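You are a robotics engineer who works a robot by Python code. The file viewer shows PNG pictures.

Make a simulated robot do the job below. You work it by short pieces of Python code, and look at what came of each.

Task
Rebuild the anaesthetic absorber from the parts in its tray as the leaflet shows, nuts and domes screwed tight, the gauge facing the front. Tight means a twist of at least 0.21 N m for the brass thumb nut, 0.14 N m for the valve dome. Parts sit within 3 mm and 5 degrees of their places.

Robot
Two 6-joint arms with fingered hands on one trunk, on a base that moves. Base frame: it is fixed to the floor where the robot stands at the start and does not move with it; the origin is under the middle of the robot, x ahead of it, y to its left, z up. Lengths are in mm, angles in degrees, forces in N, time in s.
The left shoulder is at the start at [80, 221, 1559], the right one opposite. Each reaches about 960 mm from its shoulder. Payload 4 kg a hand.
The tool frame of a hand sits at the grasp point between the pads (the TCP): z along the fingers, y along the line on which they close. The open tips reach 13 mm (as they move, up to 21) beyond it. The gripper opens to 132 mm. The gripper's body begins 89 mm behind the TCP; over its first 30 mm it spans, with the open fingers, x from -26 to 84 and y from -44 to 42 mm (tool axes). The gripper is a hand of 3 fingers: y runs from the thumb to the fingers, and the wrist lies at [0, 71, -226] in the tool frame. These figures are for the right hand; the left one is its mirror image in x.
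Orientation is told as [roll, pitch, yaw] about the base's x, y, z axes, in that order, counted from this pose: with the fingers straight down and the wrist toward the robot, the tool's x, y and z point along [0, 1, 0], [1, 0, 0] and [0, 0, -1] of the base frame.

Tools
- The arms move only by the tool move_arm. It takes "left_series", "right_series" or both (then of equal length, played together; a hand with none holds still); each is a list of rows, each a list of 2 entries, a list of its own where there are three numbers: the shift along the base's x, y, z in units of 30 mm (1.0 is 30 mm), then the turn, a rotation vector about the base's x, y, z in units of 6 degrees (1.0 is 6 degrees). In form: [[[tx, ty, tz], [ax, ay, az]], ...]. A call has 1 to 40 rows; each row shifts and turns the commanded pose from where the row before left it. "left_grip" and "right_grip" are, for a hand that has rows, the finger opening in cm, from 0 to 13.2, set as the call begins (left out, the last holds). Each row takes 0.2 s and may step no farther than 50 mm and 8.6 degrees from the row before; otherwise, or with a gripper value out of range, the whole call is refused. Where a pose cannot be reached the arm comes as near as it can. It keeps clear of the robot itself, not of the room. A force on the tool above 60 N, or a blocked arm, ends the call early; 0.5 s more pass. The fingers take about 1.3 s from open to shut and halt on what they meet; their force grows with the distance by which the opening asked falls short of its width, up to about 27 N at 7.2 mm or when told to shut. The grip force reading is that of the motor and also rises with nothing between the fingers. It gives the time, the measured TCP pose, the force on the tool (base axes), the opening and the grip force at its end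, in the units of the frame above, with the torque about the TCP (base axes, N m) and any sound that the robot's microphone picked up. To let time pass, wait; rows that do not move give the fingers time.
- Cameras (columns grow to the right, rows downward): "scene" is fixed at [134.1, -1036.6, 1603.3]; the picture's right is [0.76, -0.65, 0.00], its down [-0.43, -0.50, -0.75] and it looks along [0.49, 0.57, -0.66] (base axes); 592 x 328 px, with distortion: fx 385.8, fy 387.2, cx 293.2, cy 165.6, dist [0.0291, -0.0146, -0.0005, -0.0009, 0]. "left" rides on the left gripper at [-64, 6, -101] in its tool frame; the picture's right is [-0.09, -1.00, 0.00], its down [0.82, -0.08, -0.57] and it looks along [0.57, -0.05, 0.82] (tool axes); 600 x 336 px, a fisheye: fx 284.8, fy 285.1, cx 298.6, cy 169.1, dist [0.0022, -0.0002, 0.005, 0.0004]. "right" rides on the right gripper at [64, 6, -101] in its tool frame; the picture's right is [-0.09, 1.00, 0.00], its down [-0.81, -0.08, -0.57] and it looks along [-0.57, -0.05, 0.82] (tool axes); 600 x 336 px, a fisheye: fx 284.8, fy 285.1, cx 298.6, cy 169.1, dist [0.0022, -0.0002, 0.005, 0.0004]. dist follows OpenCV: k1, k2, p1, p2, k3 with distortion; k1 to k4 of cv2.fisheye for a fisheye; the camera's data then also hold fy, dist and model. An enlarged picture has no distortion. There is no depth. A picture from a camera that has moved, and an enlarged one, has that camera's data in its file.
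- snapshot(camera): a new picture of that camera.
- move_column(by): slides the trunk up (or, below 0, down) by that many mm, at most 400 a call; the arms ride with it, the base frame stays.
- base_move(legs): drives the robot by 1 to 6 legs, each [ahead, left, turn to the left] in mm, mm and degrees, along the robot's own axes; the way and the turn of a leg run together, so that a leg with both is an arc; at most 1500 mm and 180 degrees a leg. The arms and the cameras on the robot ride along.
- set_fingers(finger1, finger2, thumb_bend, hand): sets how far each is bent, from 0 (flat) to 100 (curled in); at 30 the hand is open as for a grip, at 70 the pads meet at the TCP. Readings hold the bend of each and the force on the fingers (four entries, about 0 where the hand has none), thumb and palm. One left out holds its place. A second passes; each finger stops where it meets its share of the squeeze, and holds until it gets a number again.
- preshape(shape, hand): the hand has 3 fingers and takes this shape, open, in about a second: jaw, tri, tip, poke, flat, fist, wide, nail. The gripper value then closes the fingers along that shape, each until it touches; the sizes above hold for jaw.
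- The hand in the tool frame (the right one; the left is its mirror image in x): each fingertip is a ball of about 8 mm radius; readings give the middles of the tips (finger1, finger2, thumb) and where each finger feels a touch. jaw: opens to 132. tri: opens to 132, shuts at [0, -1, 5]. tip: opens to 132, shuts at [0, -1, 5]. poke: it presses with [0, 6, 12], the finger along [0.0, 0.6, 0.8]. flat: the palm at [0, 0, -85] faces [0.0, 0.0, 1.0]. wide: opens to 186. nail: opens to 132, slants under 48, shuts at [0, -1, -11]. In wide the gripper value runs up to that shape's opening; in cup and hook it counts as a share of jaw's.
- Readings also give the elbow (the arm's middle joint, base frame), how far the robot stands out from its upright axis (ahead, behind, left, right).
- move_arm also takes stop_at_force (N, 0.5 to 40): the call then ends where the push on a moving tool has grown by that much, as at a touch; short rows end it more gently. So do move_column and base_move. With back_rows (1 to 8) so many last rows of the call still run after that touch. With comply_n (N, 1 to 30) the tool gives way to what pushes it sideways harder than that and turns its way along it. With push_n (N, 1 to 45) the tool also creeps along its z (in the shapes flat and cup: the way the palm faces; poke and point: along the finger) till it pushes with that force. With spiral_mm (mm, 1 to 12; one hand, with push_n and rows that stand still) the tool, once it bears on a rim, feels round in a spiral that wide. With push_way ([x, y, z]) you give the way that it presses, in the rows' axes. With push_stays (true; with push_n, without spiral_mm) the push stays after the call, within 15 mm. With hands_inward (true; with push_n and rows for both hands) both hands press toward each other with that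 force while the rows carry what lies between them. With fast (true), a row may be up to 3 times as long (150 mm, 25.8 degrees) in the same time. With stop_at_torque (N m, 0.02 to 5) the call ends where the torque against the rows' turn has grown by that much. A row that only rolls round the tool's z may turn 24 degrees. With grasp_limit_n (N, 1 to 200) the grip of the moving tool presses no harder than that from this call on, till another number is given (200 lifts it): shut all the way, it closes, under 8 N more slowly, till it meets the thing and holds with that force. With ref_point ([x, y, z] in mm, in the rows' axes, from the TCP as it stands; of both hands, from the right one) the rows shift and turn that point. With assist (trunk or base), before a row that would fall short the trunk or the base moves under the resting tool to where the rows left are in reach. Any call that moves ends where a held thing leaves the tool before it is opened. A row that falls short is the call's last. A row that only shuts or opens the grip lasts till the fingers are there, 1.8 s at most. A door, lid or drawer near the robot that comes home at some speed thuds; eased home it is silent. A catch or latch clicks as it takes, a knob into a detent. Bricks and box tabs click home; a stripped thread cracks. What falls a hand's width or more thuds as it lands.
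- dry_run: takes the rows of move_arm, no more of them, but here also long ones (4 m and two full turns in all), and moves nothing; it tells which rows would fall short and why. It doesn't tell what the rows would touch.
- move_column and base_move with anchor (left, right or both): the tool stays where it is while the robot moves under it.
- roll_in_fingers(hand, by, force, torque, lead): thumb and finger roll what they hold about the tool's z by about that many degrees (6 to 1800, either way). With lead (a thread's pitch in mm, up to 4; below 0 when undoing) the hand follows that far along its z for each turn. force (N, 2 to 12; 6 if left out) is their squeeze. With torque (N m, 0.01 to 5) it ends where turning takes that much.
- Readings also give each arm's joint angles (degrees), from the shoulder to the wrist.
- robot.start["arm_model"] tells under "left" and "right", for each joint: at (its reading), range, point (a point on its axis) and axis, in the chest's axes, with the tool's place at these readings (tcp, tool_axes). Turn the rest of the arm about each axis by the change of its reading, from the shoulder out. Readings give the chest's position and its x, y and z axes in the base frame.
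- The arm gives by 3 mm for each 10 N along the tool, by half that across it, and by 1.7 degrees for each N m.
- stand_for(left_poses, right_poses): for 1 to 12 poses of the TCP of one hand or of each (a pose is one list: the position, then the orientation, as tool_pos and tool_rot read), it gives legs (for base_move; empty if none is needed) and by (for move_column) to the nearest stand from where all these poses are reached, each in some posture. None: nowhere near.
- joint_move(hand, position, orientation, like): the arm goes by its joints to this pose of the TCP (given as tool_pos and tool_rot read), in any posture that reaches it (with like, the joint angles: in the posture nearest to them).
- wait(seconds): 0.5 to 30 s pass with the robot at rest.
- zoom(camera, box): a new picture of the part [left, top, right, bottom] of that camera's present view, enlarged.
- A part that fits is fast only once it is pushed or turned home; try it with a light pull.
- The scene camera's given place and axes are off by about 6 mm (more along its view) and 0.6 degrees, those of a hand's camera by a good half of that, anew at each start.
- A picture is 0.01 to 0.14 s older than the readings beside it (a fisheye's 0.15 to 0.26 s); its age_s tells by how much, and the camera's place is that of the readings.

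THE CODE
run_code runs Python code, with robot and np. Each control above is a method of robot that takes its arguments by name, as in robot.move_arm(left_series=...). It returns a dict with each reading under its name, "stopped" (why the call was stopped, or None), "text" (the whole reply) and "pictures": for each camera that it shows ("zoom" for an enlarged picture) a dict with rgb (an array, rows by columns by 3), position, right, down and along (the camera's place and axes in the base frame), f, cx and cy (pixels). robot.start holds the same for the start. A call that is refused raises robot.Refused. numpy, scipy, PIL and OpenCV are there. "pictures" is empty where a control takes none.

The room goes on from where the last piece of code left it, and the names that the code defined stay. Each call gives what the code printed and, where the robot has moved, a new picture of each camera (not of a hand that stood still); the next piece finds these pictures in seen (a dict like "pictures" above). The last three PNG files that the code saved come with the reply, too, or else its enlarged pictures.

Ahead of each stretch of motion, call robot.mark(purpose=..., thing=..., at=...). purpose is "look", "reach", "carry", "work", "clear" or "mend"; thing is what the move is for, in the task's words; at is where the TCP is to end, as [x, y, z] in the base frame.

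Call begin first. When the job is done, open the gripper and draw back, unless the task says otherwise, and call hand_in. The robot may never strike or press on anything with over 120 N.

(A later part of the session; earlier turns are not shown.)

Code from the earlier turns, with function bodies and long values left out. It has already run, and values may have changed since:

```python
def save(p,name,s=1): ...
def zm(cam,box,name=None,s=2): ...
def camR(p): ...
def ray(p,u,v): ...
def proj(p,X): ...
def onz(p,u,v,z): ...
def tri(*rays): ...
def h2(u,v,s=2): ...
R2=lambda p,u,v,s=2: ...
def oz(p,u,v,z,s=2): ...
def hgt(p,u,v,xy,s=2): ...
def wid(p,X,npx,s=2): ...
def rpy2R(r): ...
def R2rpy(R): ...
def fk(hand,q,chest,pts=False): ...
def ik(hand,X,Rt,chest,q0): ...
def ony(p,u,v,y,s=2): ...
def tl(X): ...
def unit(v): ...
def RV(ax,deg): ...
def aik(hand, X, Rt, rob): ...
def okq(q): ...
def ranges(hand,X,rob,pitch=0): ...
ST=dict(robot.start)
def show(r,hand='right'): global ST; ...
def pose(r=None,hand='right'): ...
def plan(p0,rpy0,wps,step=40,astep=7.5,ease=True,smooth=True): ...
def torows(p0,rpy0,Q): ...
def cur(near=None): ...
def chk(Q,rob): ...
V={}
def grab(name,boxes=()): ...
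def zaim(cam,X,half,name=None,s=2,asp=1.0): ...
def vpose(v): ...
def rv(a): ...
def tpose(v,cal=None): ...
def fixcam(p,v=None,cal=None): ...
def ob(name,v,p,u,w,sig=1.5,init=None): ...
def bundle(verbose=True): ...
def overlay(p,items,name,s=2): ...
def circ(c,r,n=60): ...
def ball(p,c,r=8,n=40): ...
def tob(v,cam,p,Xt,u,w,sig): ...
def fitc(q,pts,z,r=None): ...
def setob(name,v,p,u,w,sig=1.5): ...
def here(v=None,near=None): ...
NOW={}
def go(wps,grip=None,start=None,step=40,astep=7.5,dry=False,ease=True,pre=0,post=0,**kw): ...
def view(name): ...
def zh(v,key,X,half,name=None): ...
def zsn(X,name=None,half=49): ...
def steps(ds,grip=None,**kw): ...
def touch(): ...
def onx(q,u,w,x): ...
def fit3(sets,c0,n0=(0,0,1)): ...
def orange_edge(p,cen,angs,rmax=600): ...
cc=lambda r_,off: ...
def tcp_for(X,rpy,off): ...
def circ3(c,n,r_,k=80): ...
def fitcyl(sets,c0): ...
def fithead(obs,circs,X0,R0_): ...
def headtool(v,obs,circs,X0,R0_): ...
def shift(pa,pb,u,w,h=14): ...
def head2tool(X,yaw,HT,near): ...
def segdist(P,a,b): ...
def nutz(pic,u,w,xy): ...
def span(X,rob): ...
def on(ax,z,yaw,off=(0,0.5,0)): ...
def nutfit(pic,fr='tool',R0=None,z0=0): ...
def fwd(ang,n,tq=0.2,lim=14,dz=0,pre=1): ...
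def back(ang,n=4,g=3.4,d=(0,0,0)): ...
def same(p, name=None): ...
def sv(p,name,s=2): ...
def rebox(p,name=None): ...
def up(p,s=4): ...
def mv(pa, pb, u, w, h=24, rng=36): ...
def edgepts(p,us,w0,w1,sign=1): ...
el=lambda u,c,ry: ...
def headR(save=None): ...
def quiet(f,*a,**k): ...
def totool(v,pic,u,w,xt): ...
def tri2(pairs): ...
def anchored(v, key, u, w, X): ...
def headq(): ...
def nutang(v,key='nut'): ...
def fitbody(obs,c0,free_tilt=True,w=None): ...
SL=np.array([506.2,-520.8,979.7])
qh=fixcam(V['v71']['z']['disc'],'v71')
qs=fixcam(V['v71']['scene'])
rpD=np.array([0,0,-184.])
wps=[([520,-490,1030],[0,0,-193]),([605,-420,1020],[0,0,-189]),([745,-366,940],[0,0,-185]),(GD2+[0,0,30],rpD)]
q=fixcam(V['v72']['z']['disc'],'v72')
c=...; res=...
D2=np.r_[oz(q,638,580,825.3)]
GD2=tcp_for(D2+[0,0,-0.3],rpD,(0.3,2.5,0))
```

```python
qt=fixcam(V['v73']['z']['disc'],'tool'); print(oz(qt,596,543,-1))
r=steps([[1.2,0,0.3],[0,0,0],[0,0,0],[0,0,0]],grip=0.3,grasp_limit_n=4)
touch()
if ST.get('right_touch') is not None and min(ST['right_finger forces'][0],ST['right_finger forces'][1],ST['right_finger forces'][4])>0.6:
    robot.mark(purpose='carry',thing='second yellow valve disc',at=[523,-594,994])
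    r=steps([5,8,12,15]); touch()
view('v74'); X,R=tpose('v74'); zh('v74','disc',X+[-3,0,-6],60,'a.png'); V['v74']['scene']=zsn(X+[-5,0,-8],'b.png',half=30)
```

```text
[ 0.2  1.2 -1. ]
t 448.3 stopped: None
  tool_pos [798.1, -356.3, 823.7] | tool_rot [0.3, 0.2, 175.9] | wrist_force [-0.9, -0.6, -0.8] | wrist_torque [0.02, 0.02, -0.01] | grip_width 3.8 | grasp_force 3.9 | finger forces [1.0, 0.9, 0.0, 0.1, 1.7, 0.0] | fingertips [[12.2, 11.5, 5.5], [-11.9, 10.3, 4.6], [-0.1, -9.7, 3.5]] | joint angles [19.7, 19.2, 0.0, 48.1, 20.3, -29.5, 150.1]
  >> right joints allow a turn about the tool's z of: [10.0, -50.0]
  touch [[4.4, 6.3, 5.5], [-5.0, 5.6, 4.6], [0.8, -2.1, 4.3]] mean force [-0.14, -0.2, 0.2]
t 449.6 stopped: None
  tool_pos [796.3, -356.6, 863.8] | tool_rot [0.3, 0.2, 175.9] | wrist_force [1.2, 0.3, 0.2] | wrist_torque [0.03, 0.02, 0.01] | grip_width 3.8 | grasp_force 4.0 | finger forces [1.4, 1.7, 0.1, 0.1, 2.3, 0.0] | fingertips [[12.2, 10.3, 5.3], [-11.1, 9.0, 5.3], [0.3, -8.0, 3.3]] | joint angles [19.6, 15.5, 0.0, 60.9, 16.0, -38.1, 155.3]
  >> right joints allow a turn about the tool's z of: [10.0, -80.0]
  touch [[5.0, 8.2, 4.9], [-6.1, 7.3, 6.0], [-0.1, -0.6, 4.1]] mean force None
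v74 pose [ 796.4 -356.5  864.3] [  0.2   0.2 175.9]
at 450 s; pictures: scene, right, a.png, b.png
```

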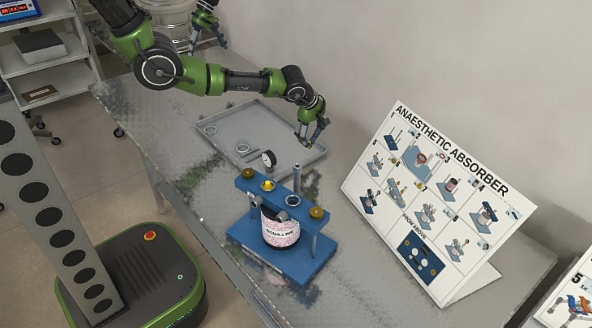

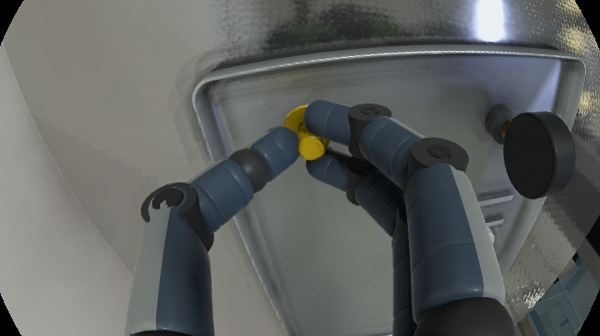

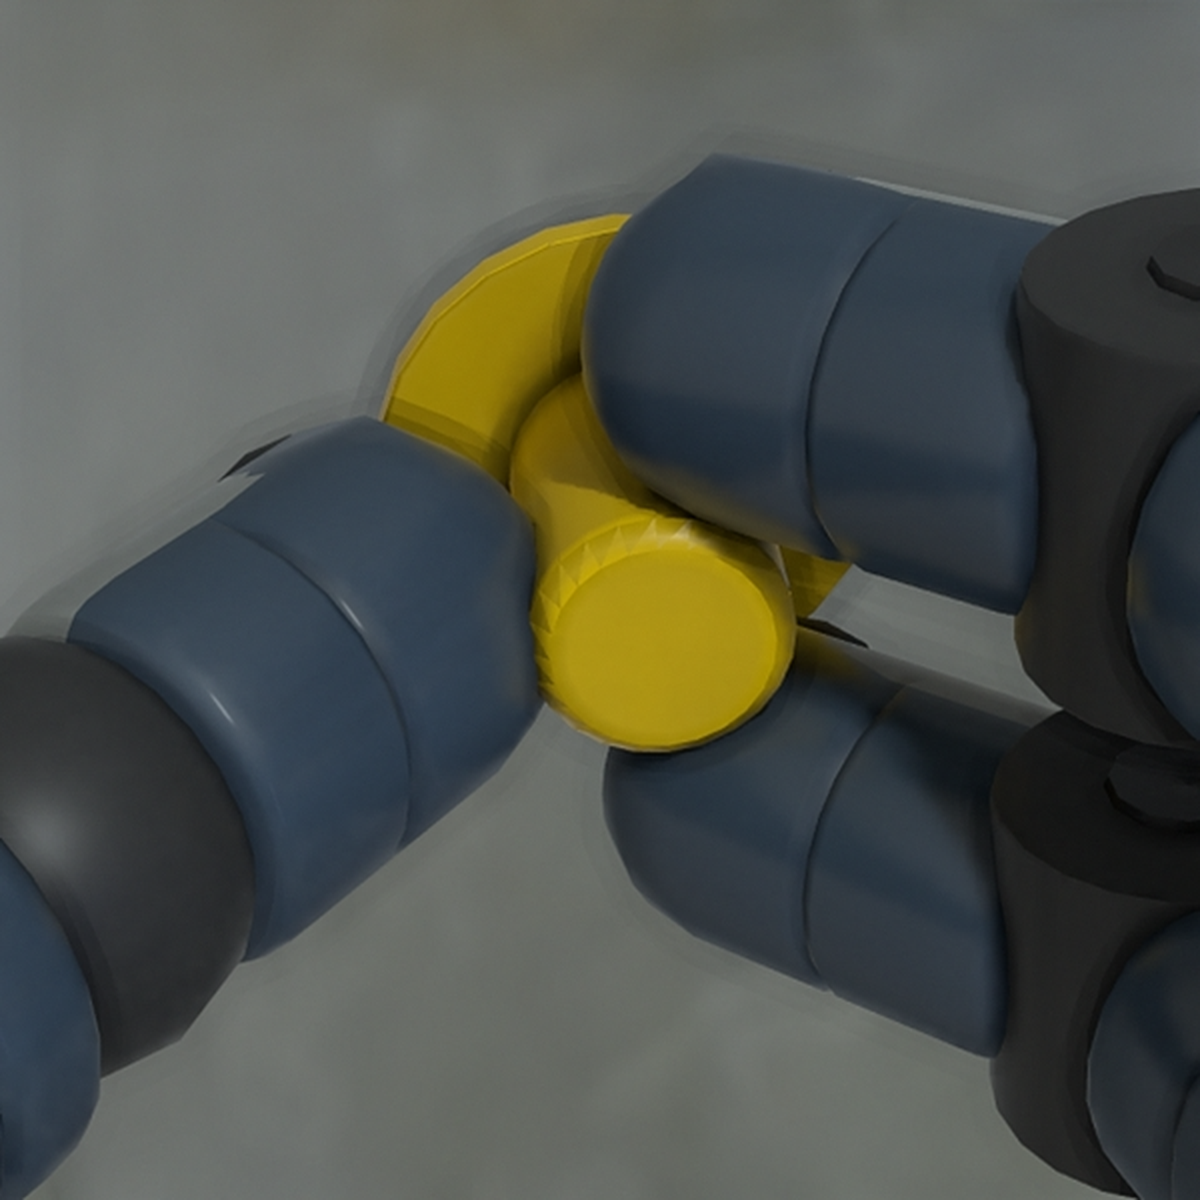

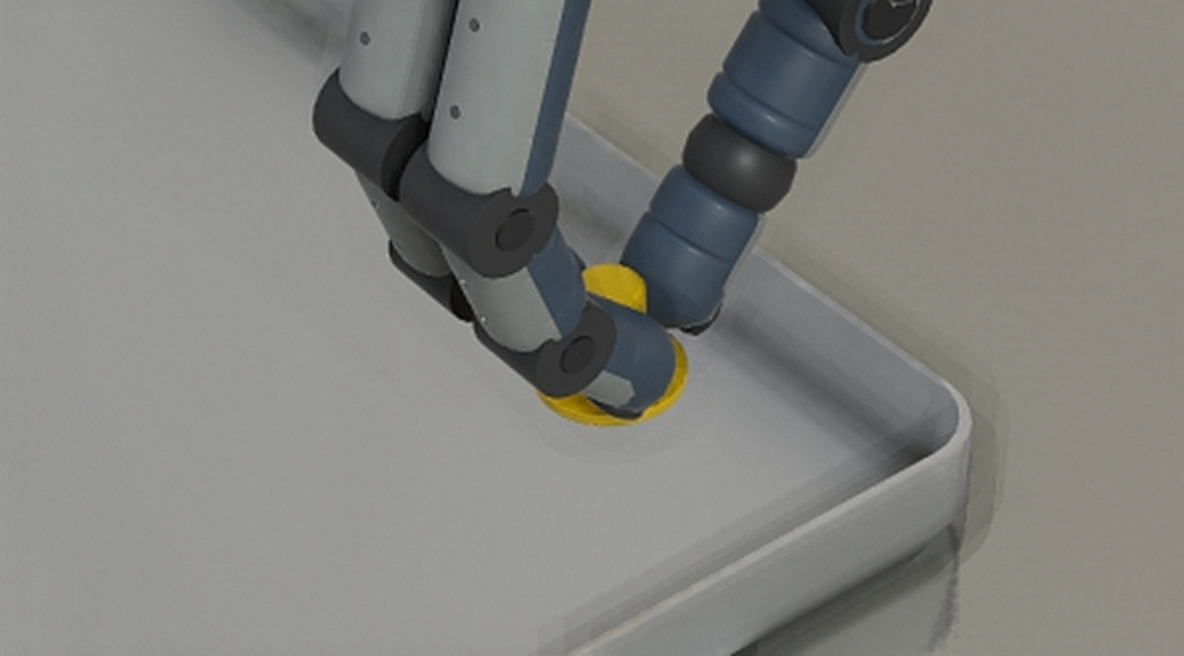

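```python
NOW['pose']=here('v74',-184)
SR=np.array([520.5,-593.2,979.7]); rpS=np.array([0,0,-195.])
H=tcp_for(SR+[0,0,46],rpS,(0,3,0))
wps=[([765,-363,930],[0,0,-185]),([655,-400,1010],[0,0,-187]),([548,-468,1040],[0,0,-190]),([520,-540,1038],[0,0,-193]),(H,rpS)]
go(wps,dry=True,step=35)
r=go(wps,step=35); touch()
view('v75'); zh('v75','disc',SR+[0,0,22],65,'a.png'); V['v75']['scene']=zsn(SR+[0,0,20],'b.png',half=30)
```

```text
[ 791. -357.  881.    0.    0. -184.] [ 20.  14.   0.  66.  15. -42. 157.] 643 
[ 777. -360.  912.    0.    0. -185.] [ 21.  11.   0.  76.  14. -49. 158.] 613 
[ 757. -365.  940.    0.    0. -185.] [ 22.   7.   0.  85.  13. -54. 159.] 582 
[ 733. -372.  963.    0.    0. -186.] [ 24.   4.   0.  92.  14. -59. 158.] 551 
[ 706. -380.  983.    0.    0. -186.] [ 27.   1.   0.  99.  15. -63. 157.] 523 
[ 678. -391.  999.    0.    0. -187.] [ 31.  -2.   0. 105.  16. -67. 155.] 497 
[ 648. -403. 1013.    0.    0. -187.] [ 35.  -4.   0. 110.  18. -70. 152.] 474 
[ 619. -417. 1023.    0.    0. -188.] [ 39.  -6.   0. 114.  20. -73. 149.] 455 
[ 589. -433. 1032.    0.    0. -188.] [ 45.  -8.   0. 117.  23. -76. 145.] 441 
[ 562. -453. 1039.    0.    0. -189.] [ 50.  -8.   0. 118.  25. -79. 141.] 433 
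[ 541. -479. 1040.    0.    0. -190.] [ 56.  -7.   0. 117.  28. -81. 137.] 438 
[ 526. -510. 1039.    0.    0. -192.] [ 61.  -4.   0. 115.  29. -83. 134.] 452 
[ 520. -544. 1038.    0.    0. -193.] [ 64.  -1.   0. 110.  30. -83. 133.] 473 
[ 521. -578. 1031.    0.    0. -194.] [ 66.   4.   0. 104.  30. -82. 131.] 500 
[ 523. -594. 1026.    0.    0. -195.] [ 66.   6.   0. 101.  30. -81. 131.] 516 
15 every row is in reach
right fingertips at the last pose, as now bent (base frame): [[512.0, -602.0, 1021.0], [519.0, -579.0, 1021.0], [532.0, -595.0, 1023.0]]
t 453.1 stopped: None
  tool_pos [524.3, -594.5, 1026.2] | tool_rot [-0.3, 0.1, 165.2] | wrist_force [0.4, 0.4, 1.0] | wrist_torque [0.0, 0.0, 0.01] | grip_width 4.2 | grasp_force 3.6 | finger forces [1.4, 1.5, 0.0, 0.1, 2.1, 0.1] | fingertips [[12.2, 10.3, 5.3], [-11.1, 9.0, 5.3], [0.3, -8.0, 3.3]] | joint angles [66.9, 5.8, 0.0, 100.9, 31.2, -80.9, 130.3]
  >> right joints allow a turn about the tool's z of: [30.0, -60.0]
  cmd [ 523.4 -594.  1025.7    0.     0.  -195. ]
  touch [[4.8, 7.9, 4.6], [-4.6, 6.9, 4.8], [0.3, -1.5, 3.7]] mean force None
v75 pose [ 524.  -595.1 1026.5] [ -0.3   0.1 165.2]
at 453 s; pictures: scene, right, a.png, b.png
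```

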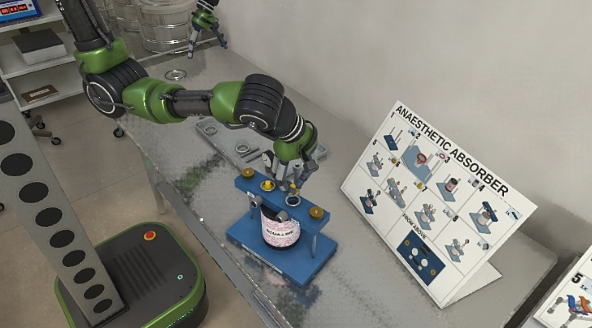

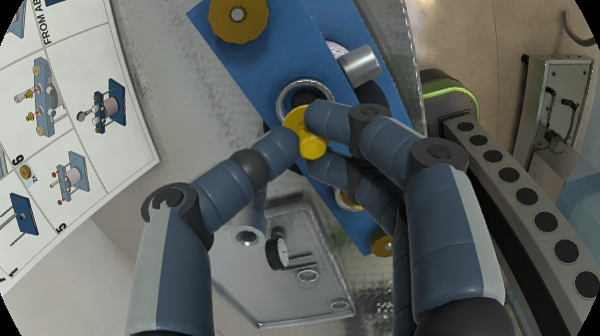

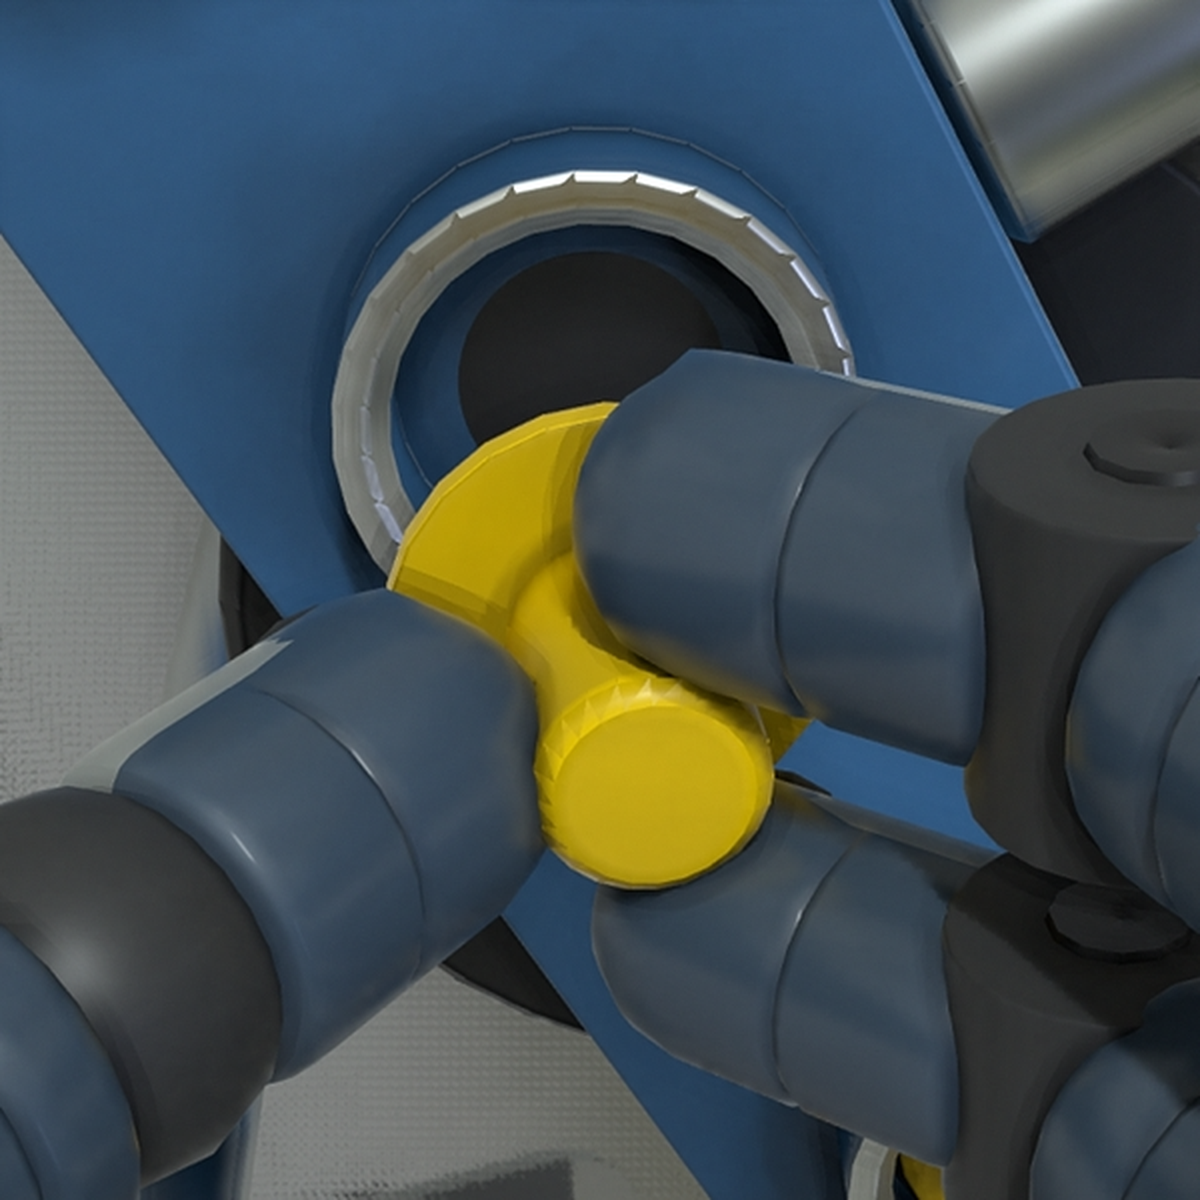

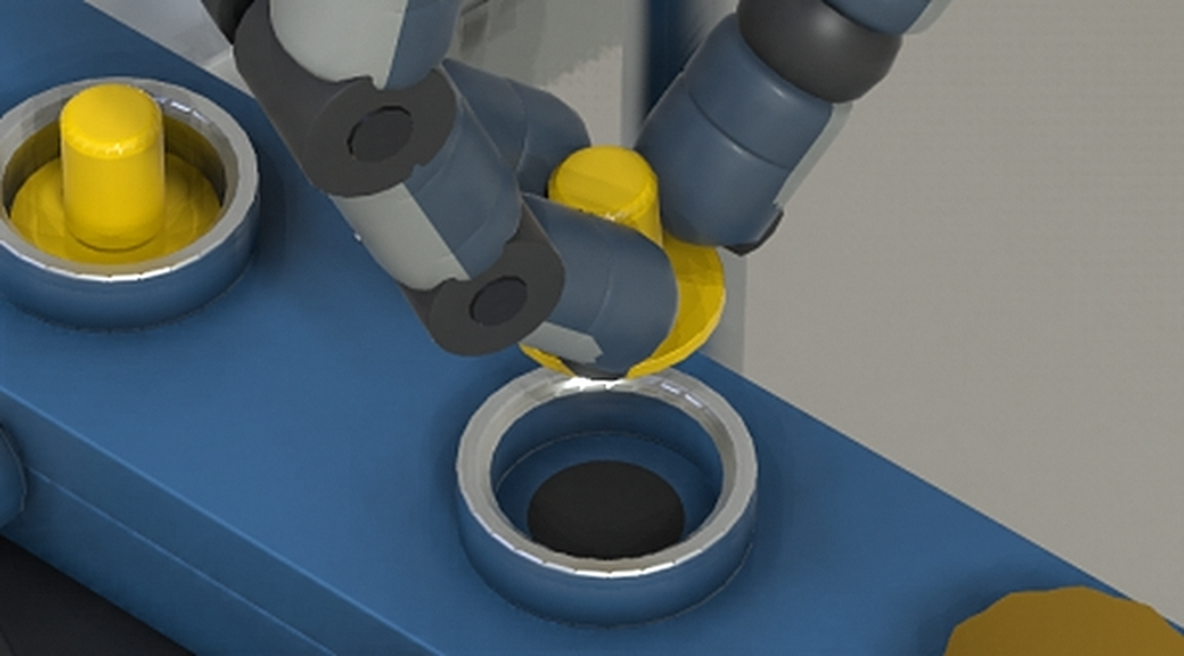

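```python
qh=fixcam(V['v75']['z']['disc'],'v75'); qs=fixcam(V['v75']['scene'])
obs=[(qh,[(556,805),(570,755),(610,718),(670,705),(730,725),(757,780),(738,845),(690,878),(630,883),(578,857)],4.85,20.7),
     (qh,[(395,588),(415,535),(455,482),(520,437),(580,416),(808,722),(778,762)],12.5,2.3),(qh,[(387,586),(408,527),(450,472),(540,415),(610,402)],12.5,0),
     (qs,[(526,353),(555,371),(640,376),(690,357),(720,318)],12.5,0),(qs,[(722,280),(712,252),(650,364),(700,332)],12.5,2.3),
     (qs,[(565,160),(605,146),(645,160)],5.2,20.4)]
c,n,t,res=fitbody(obs,[521,-594,1007]); print(c,n,t,res)
X,R=tpose('v75'); print('tool',R.T@(c-X),R.T@n)
cs=fitbody([(qh,[(333,420),(345,335),(400,250),(480,196),(575,172),(640,173),(740,210),(815,280),(853,370),(350,515),(385,575)],17.15,0),(qs,[(457,468),(480,410),(520,377),(700,378),(745,420),(757,470),(730,535),(610,577),(490,540)],17.0,0)],SR,False); print(cs)
print(fitc(qh,[(459,385),(490,298),(590,252),(680,285),(718,345)],971.2)[:3],fitc(qs,[(528,515),(555,475),(607,461),(660,476),(685,515)],971.2)[:3])
```

```text
[ 520.5 -593.5 1006.7] [-0.1 -0.   1. ] 5.7 [ 0.1 -0.  -0.1 -0.1  0.1  0.1  0.3  0.3  0.3  0.2 -0.1  0.   0.1  0.2  0.3  0.   0.1  0.1  0.  -0.   0.   0.  -0.4 -0.4 -0.5  0.1  0.1 -0.1 -0.5
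  0.1 -0.1 -0.6 -1.  -0.1]
tool [-0.5  3.8 19.9] [ 0.   0.1 -1. ]
(array([ 521.1, -592.8,  978.5]), array([0., 0., 1.]), 0.0, array([-0.2,  0.1,  0.1, -0.1, -0.1, -0. , -0. ,  0. ,  0.1, -0. ,  0.1,  0.1, -0.1,  0.1,  0.4,  0.2, -0.1,  0.3,  0. ,  0.6]))
(array([ 520.9, -593.4,  971.2]), np.float64(8.89), 0.02) (array([ 520.2, -593.7,  971.2]), np.float64(8.95), 0.05)
at 453 s; pictures: none, as the robot has not moved
```

```python
SR=np.array([520.7,-593.3,979.3])
r=steps([[0.2,0.3,-4],[0.1,0.3,-5],-5,-5,-4,-3,-2.5,-2,-1.5],stop_at_force=2.5)
touch()
view('v76'); zh('v76','disc',SR+[0,0,8],60,'a.png'); V['v76']['scene']=zsn(SR+[0,0,5],'b.png',half=30)
```

```text
t 455.7 stopped: None
  tool_pos [525.1, -593.1, 994.2] | tool_rot [-0.2, 0.1, 165.2] | wrist_force [0.0, -1.1, 1.8] | wrist_torque [-0.02, 0.0, 0.0] | grip_width 4.7 | grasp_force 3.9 | finger forces [1.9, 1.3, 0.0, 0.0, 2.6, 0.0] | fingertips [[12.2, 10.3, 5.3], [-11.1, 9.0, 5.3], [0.3, -8.0, 3.3]] | joint angles [66.7, 4.9, 0.0, 97.0, 31.6, -76.5, 127.8]
  >> right joints allow a turn about the tool's z of: [30.0, -60.0]
  touch [[4.8, 8.0, 3.9], [-4.7, 6.8, 5.4], [0.0, -0.8, 4.0]] mean force None
v76 pose [ 525.1 -593.8  994.8] [ -0.2   0.1 165.1]
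at 456 s; pictures: scene, right, a.png, b.png
```

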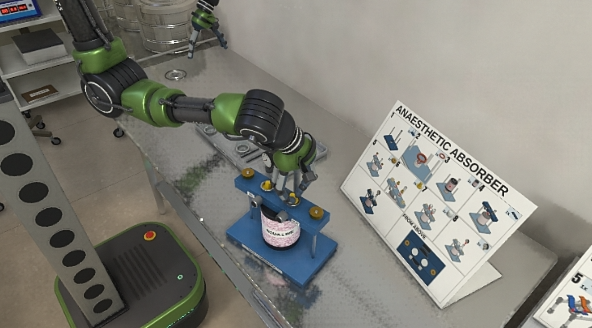

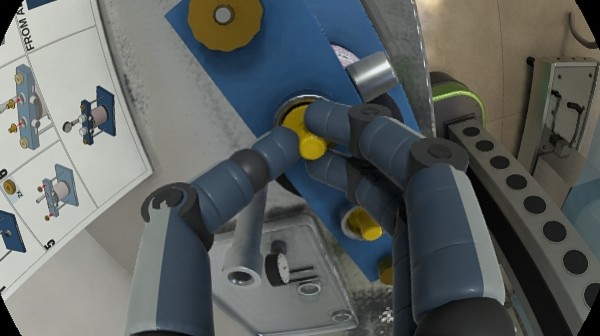

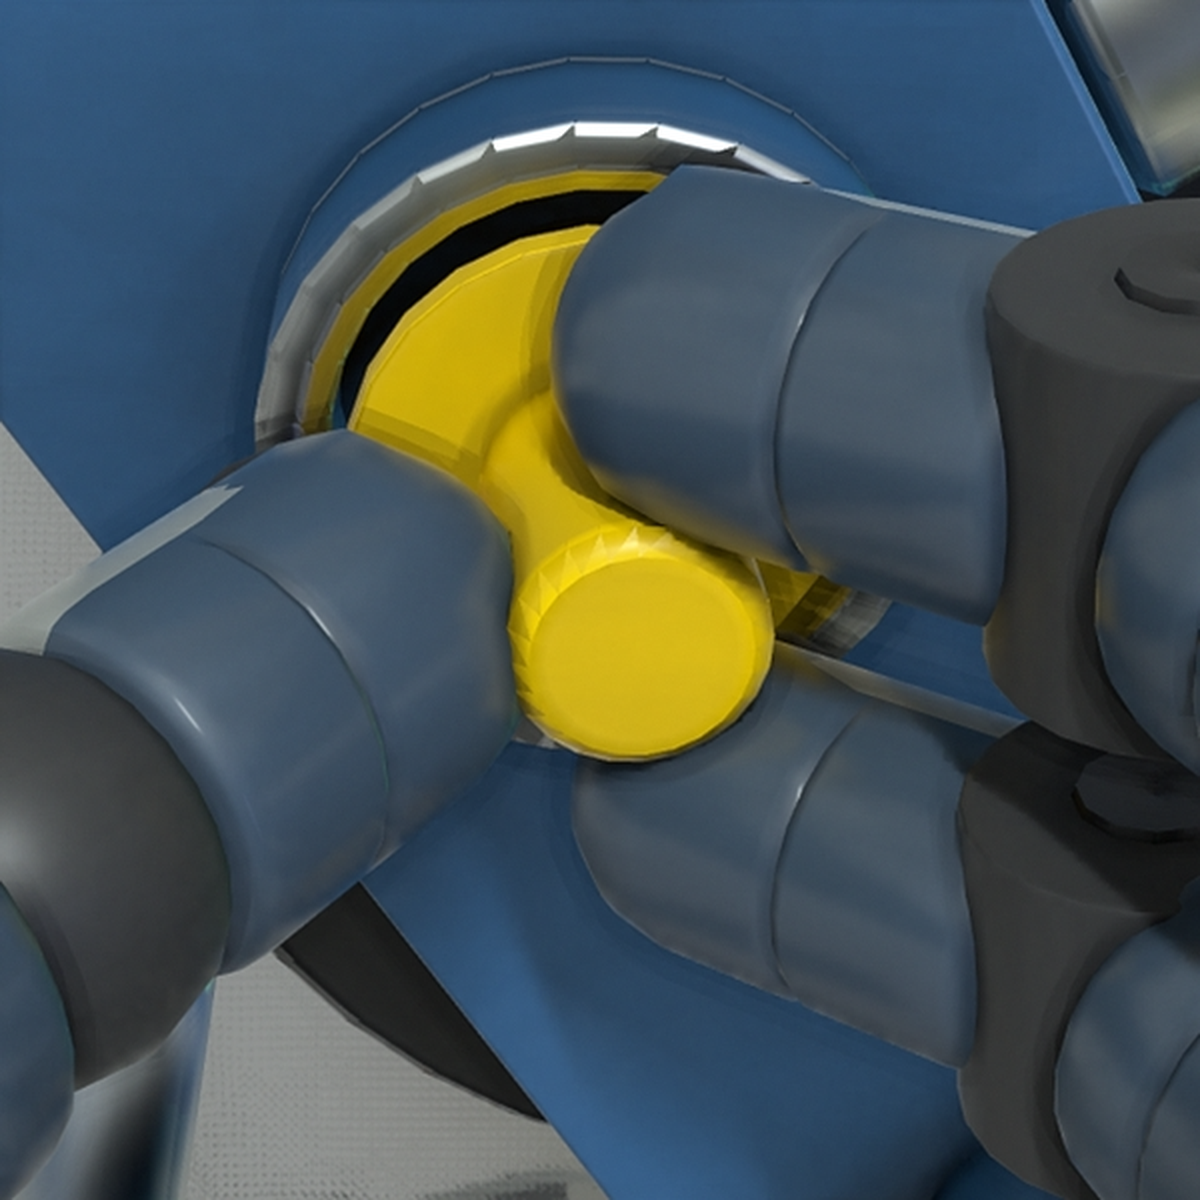

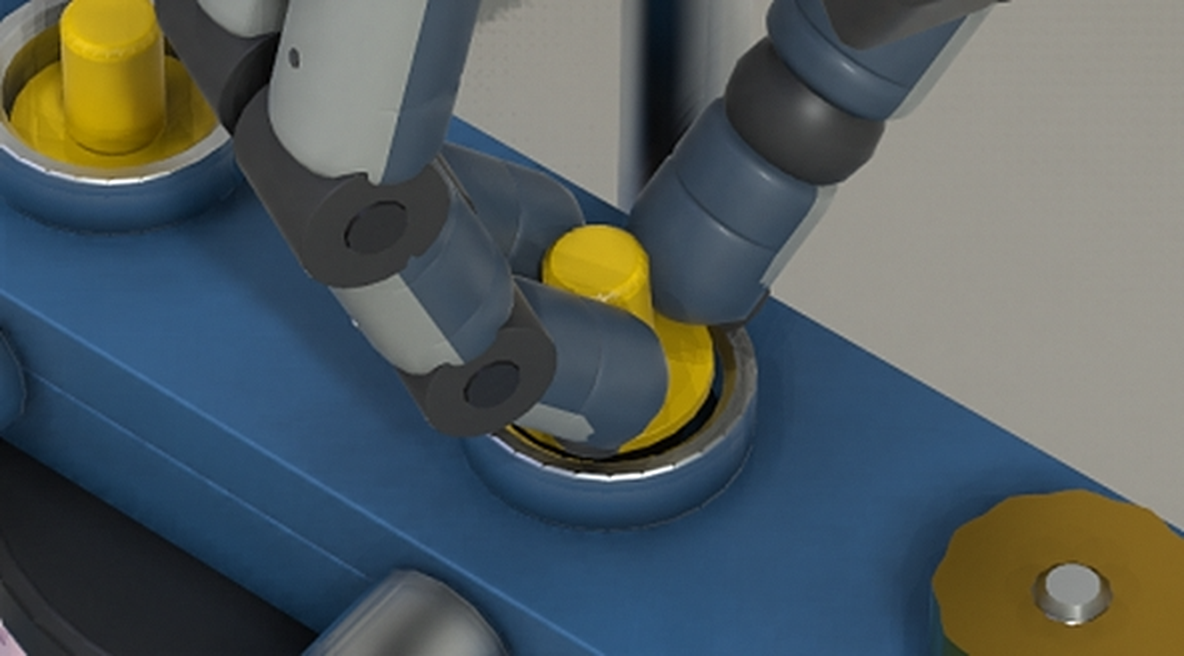

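```python
M1=np.array([631,-39.3,815.3]); M2=np.array([650.6,-195.9,815.2])
V['v76']['dome2']=zsn(M2+[0,0,5],'a.png',half=25)
V['v76']['dome1']=zsn(M1+[0,0,5],'b.png',half=25)
sv(V['v45']['z']['nut'],'x.png')
zh('v76','dome2',M2+[0,0,5],25,'c.png')
```

```text
at 456 s; pictures: b.png, x.png, c.png
```

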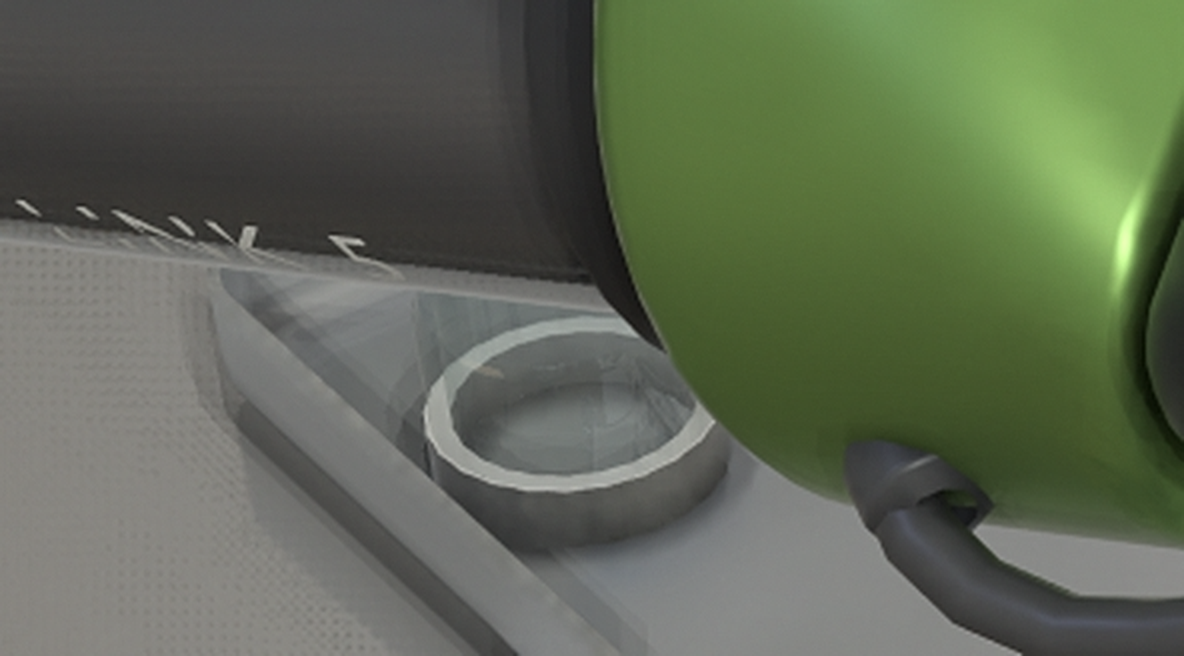

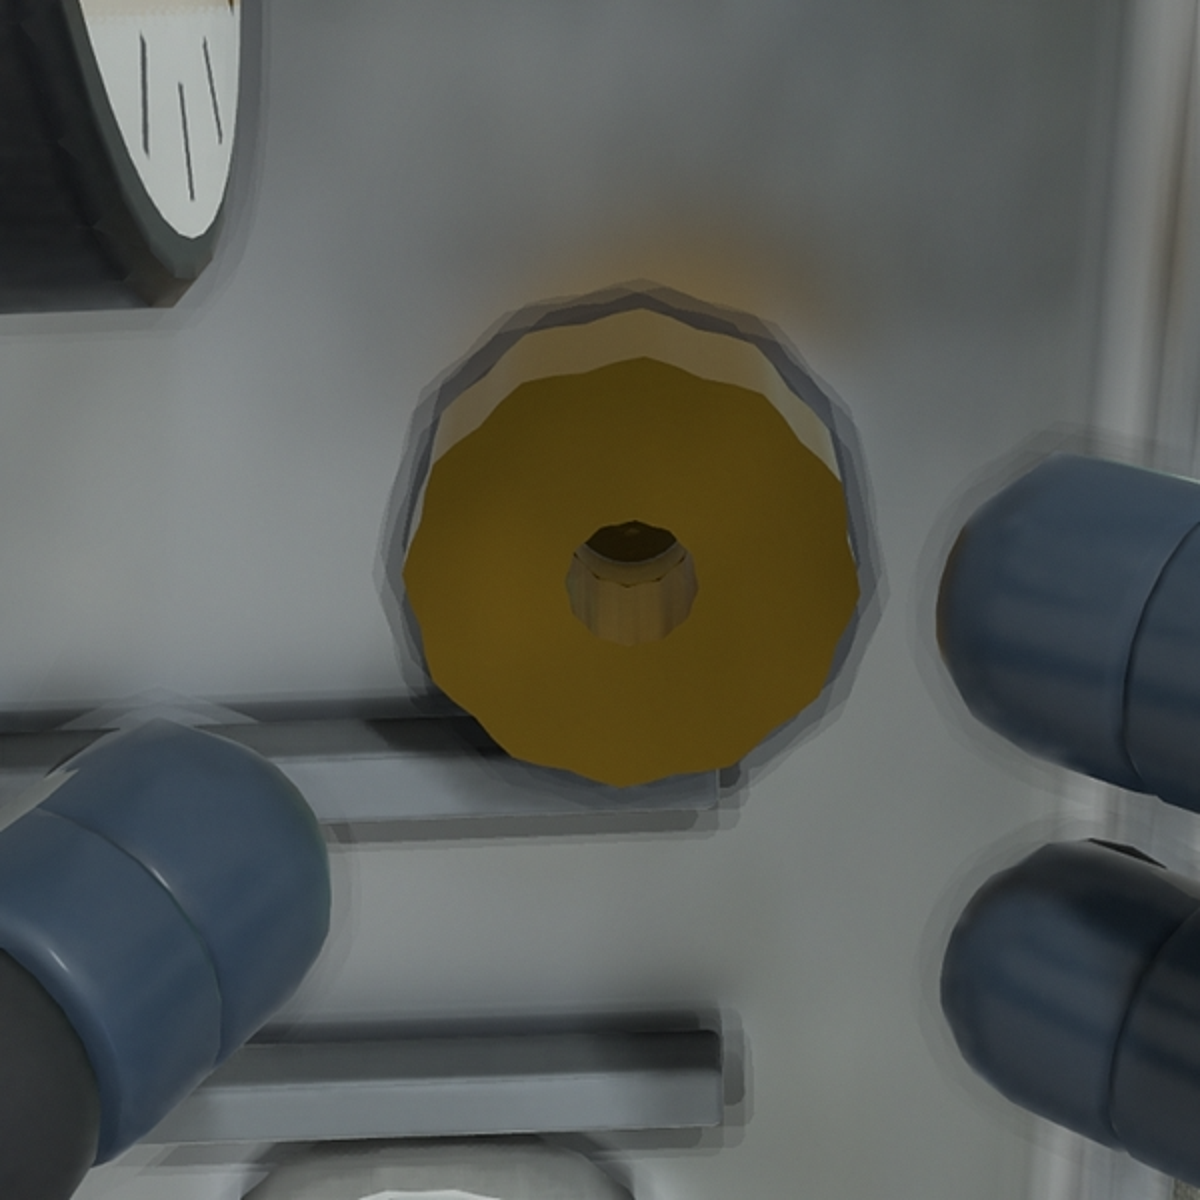

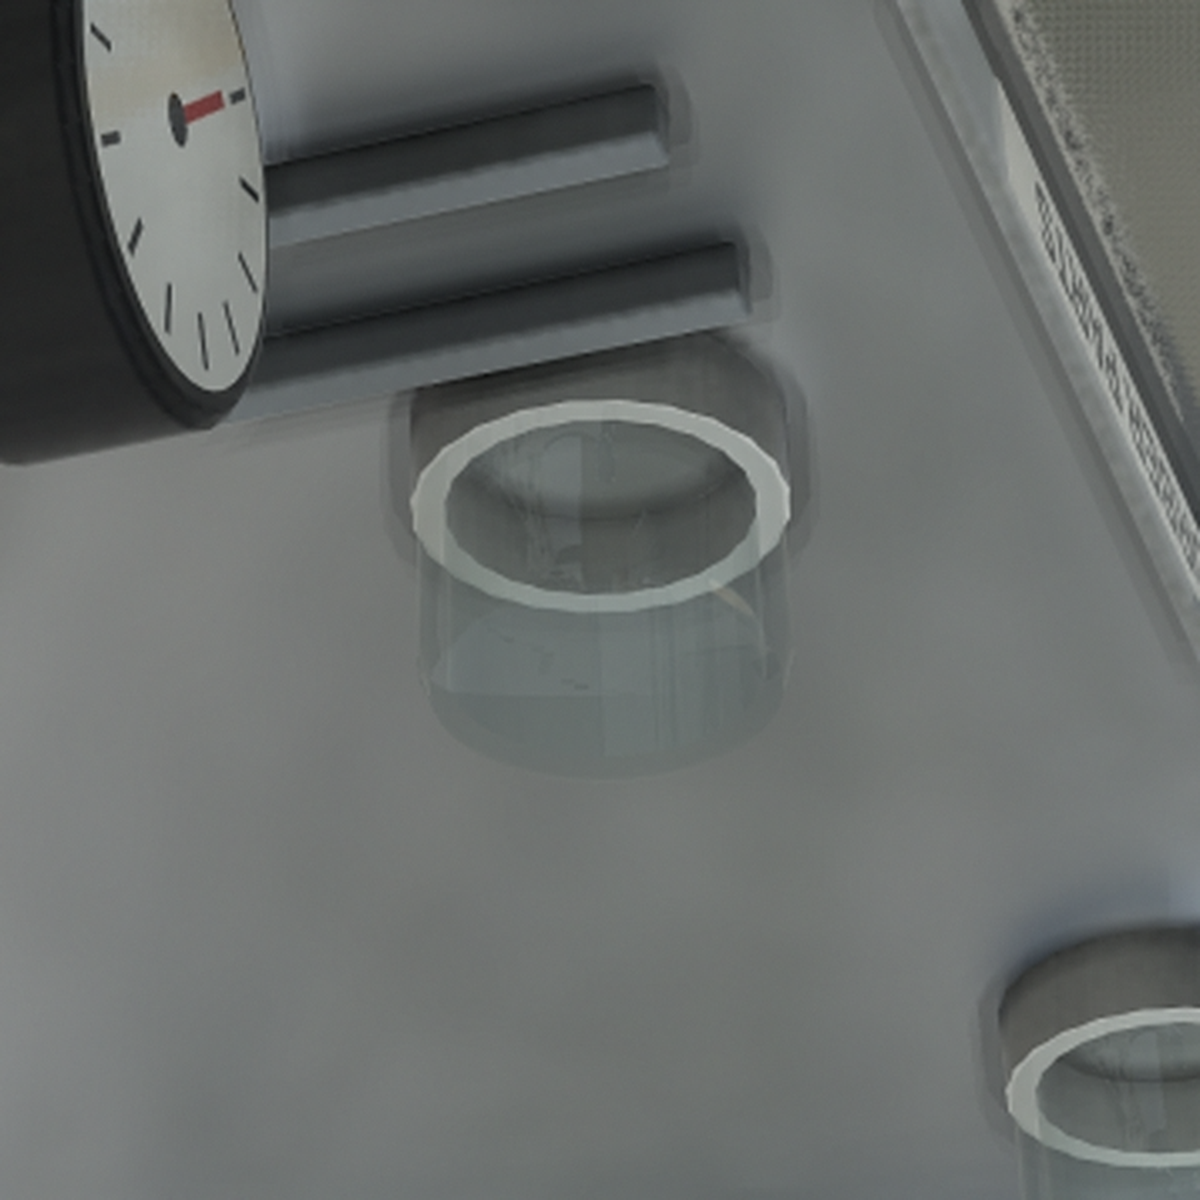

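```python
NOW['pose']=here('v76',-195)
rpM=np.array([0,0,-150.]); GM2=tcp_for([650.6,-195.9,834.5],rpM,(0,1.2,0))
wps=[([525,-593.5,1018],[0,0,-193]),([520,-530,1036],[0,0,-185]),([555,-415,1030],[0,0,-172]),([628,-260,955],[0,0,-157]),(GM2+[0,0,42],rpM)]
go(wps,dry=True)
robot.mark(purpose='reach',thing='first clear valve dome',at=GM2.round().tolist())
r=go(wps,grip=5.6,pre=1)
view('v77'); zh('v77','dome',M2+[0,0,8],80,'a.png'); V['v77']['scene']=zsn(M2+[0,0,8],'b.png',half=30); V['v77']['seats']=zsn((SL+SR)/2,'c.png',half=35)
```

```text
[ 525. -594. 1014.   -0.    0. -194.] [ 66.   6.   0.  99.  31. -80. 128.] 524 
[ 522. -563. 1032.    0.    0. -188.] [ 66.   3.   0. 106.  33. -85. 127.] 494 
[ 520. -524. 1036.    0.    0. -184.] [ 64.  -2.   0. 112.  33. -87. 126.] 467 
[ 528. -486. 1035.    0.    0. -180.] [ 60.  -6.   0. 115.  34. -88. 125.] 448 
[ 541. -450. 1033.    0.    0. -176.] [ 55.  -9.   0. 118.  33. -87. 126.] 435 
[ 556. -414. 1030.    0.    0. -172.] [ 49. -11.   0. 120.  33. -85. 127.] 426 
[ 570. -378. 1022.    0.    0. -168.] [ 43. -13.   0. 120.  32. -83. 128.] 424 
[ 586. -345. 1009.    0.    0. -165.] [ 36. -15.   0. 119.  31. -79. 130.] 430 
[ 602. -314.  992.    0.    0. -162.] [ 30. -15.   0. 117.  29. -74. 131.] 442 
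[ 617. -284.  973.    0.    0. -159.] [ 23. -15.   0. 113.  28. -70. 133.] 459 
[ 630. -254.  950.    0.    0. -156.] [ 18. -14.   0. 109.  28. -65. 134.] 479 
[ 640. -228.  923.    0.    0. -154.] [ 13. -13.   0. 104.  28. -60. 134.] 504 
[ 648. -206.  893.    0.    0. -151.] [  8. -12.   0.  97.  28. -55. 133.] 532 
[ 652. -195.  876.    0.    0. -150.] [  7. -11.   0.  94.  29. -53. 132.] 547 
14 every row is in reach
right fingertips at the last pose, as now bent (base frame): [[649.0, -209.0, 871.0], [638.0, -188.0, 871.0], [658.0, -190.0, 873.0]]
t 460.0 stopped: None
  tool_pos [652.2, -194.5, 877.3] | tool_rot [0.0, -0.2, -150.2] | wrist_force [-0.4, -0.9, 0.1] | wrist_torque [-0.01, -0.05, 0.01] | grip_width 54.9 | grasp_force 0.0 | finger forces [0.0, 0.0, 0.0, 0.0, 0.0, 0.0] | fingertips [[11.9, 36.0, 4.9], [-11.2, 36.4, 5.7], [0.1, -36.9, 4.1]] | joint angles [6.4, -10.8, 0.0, 93.7, 28.4, -52.5, 132.4]
  >> right joints allow a turn about the tool's z of: [20.0, -110.0]
  cmd [ 651.6 -195.3  876.5    0.     0.  -150. ]
v77 pose [ 652.2 -195.3  877.2] [  -0.    -0.2 -150.2]
at 460 s; pictures: scene, right, a.png, b.png, c.png
```

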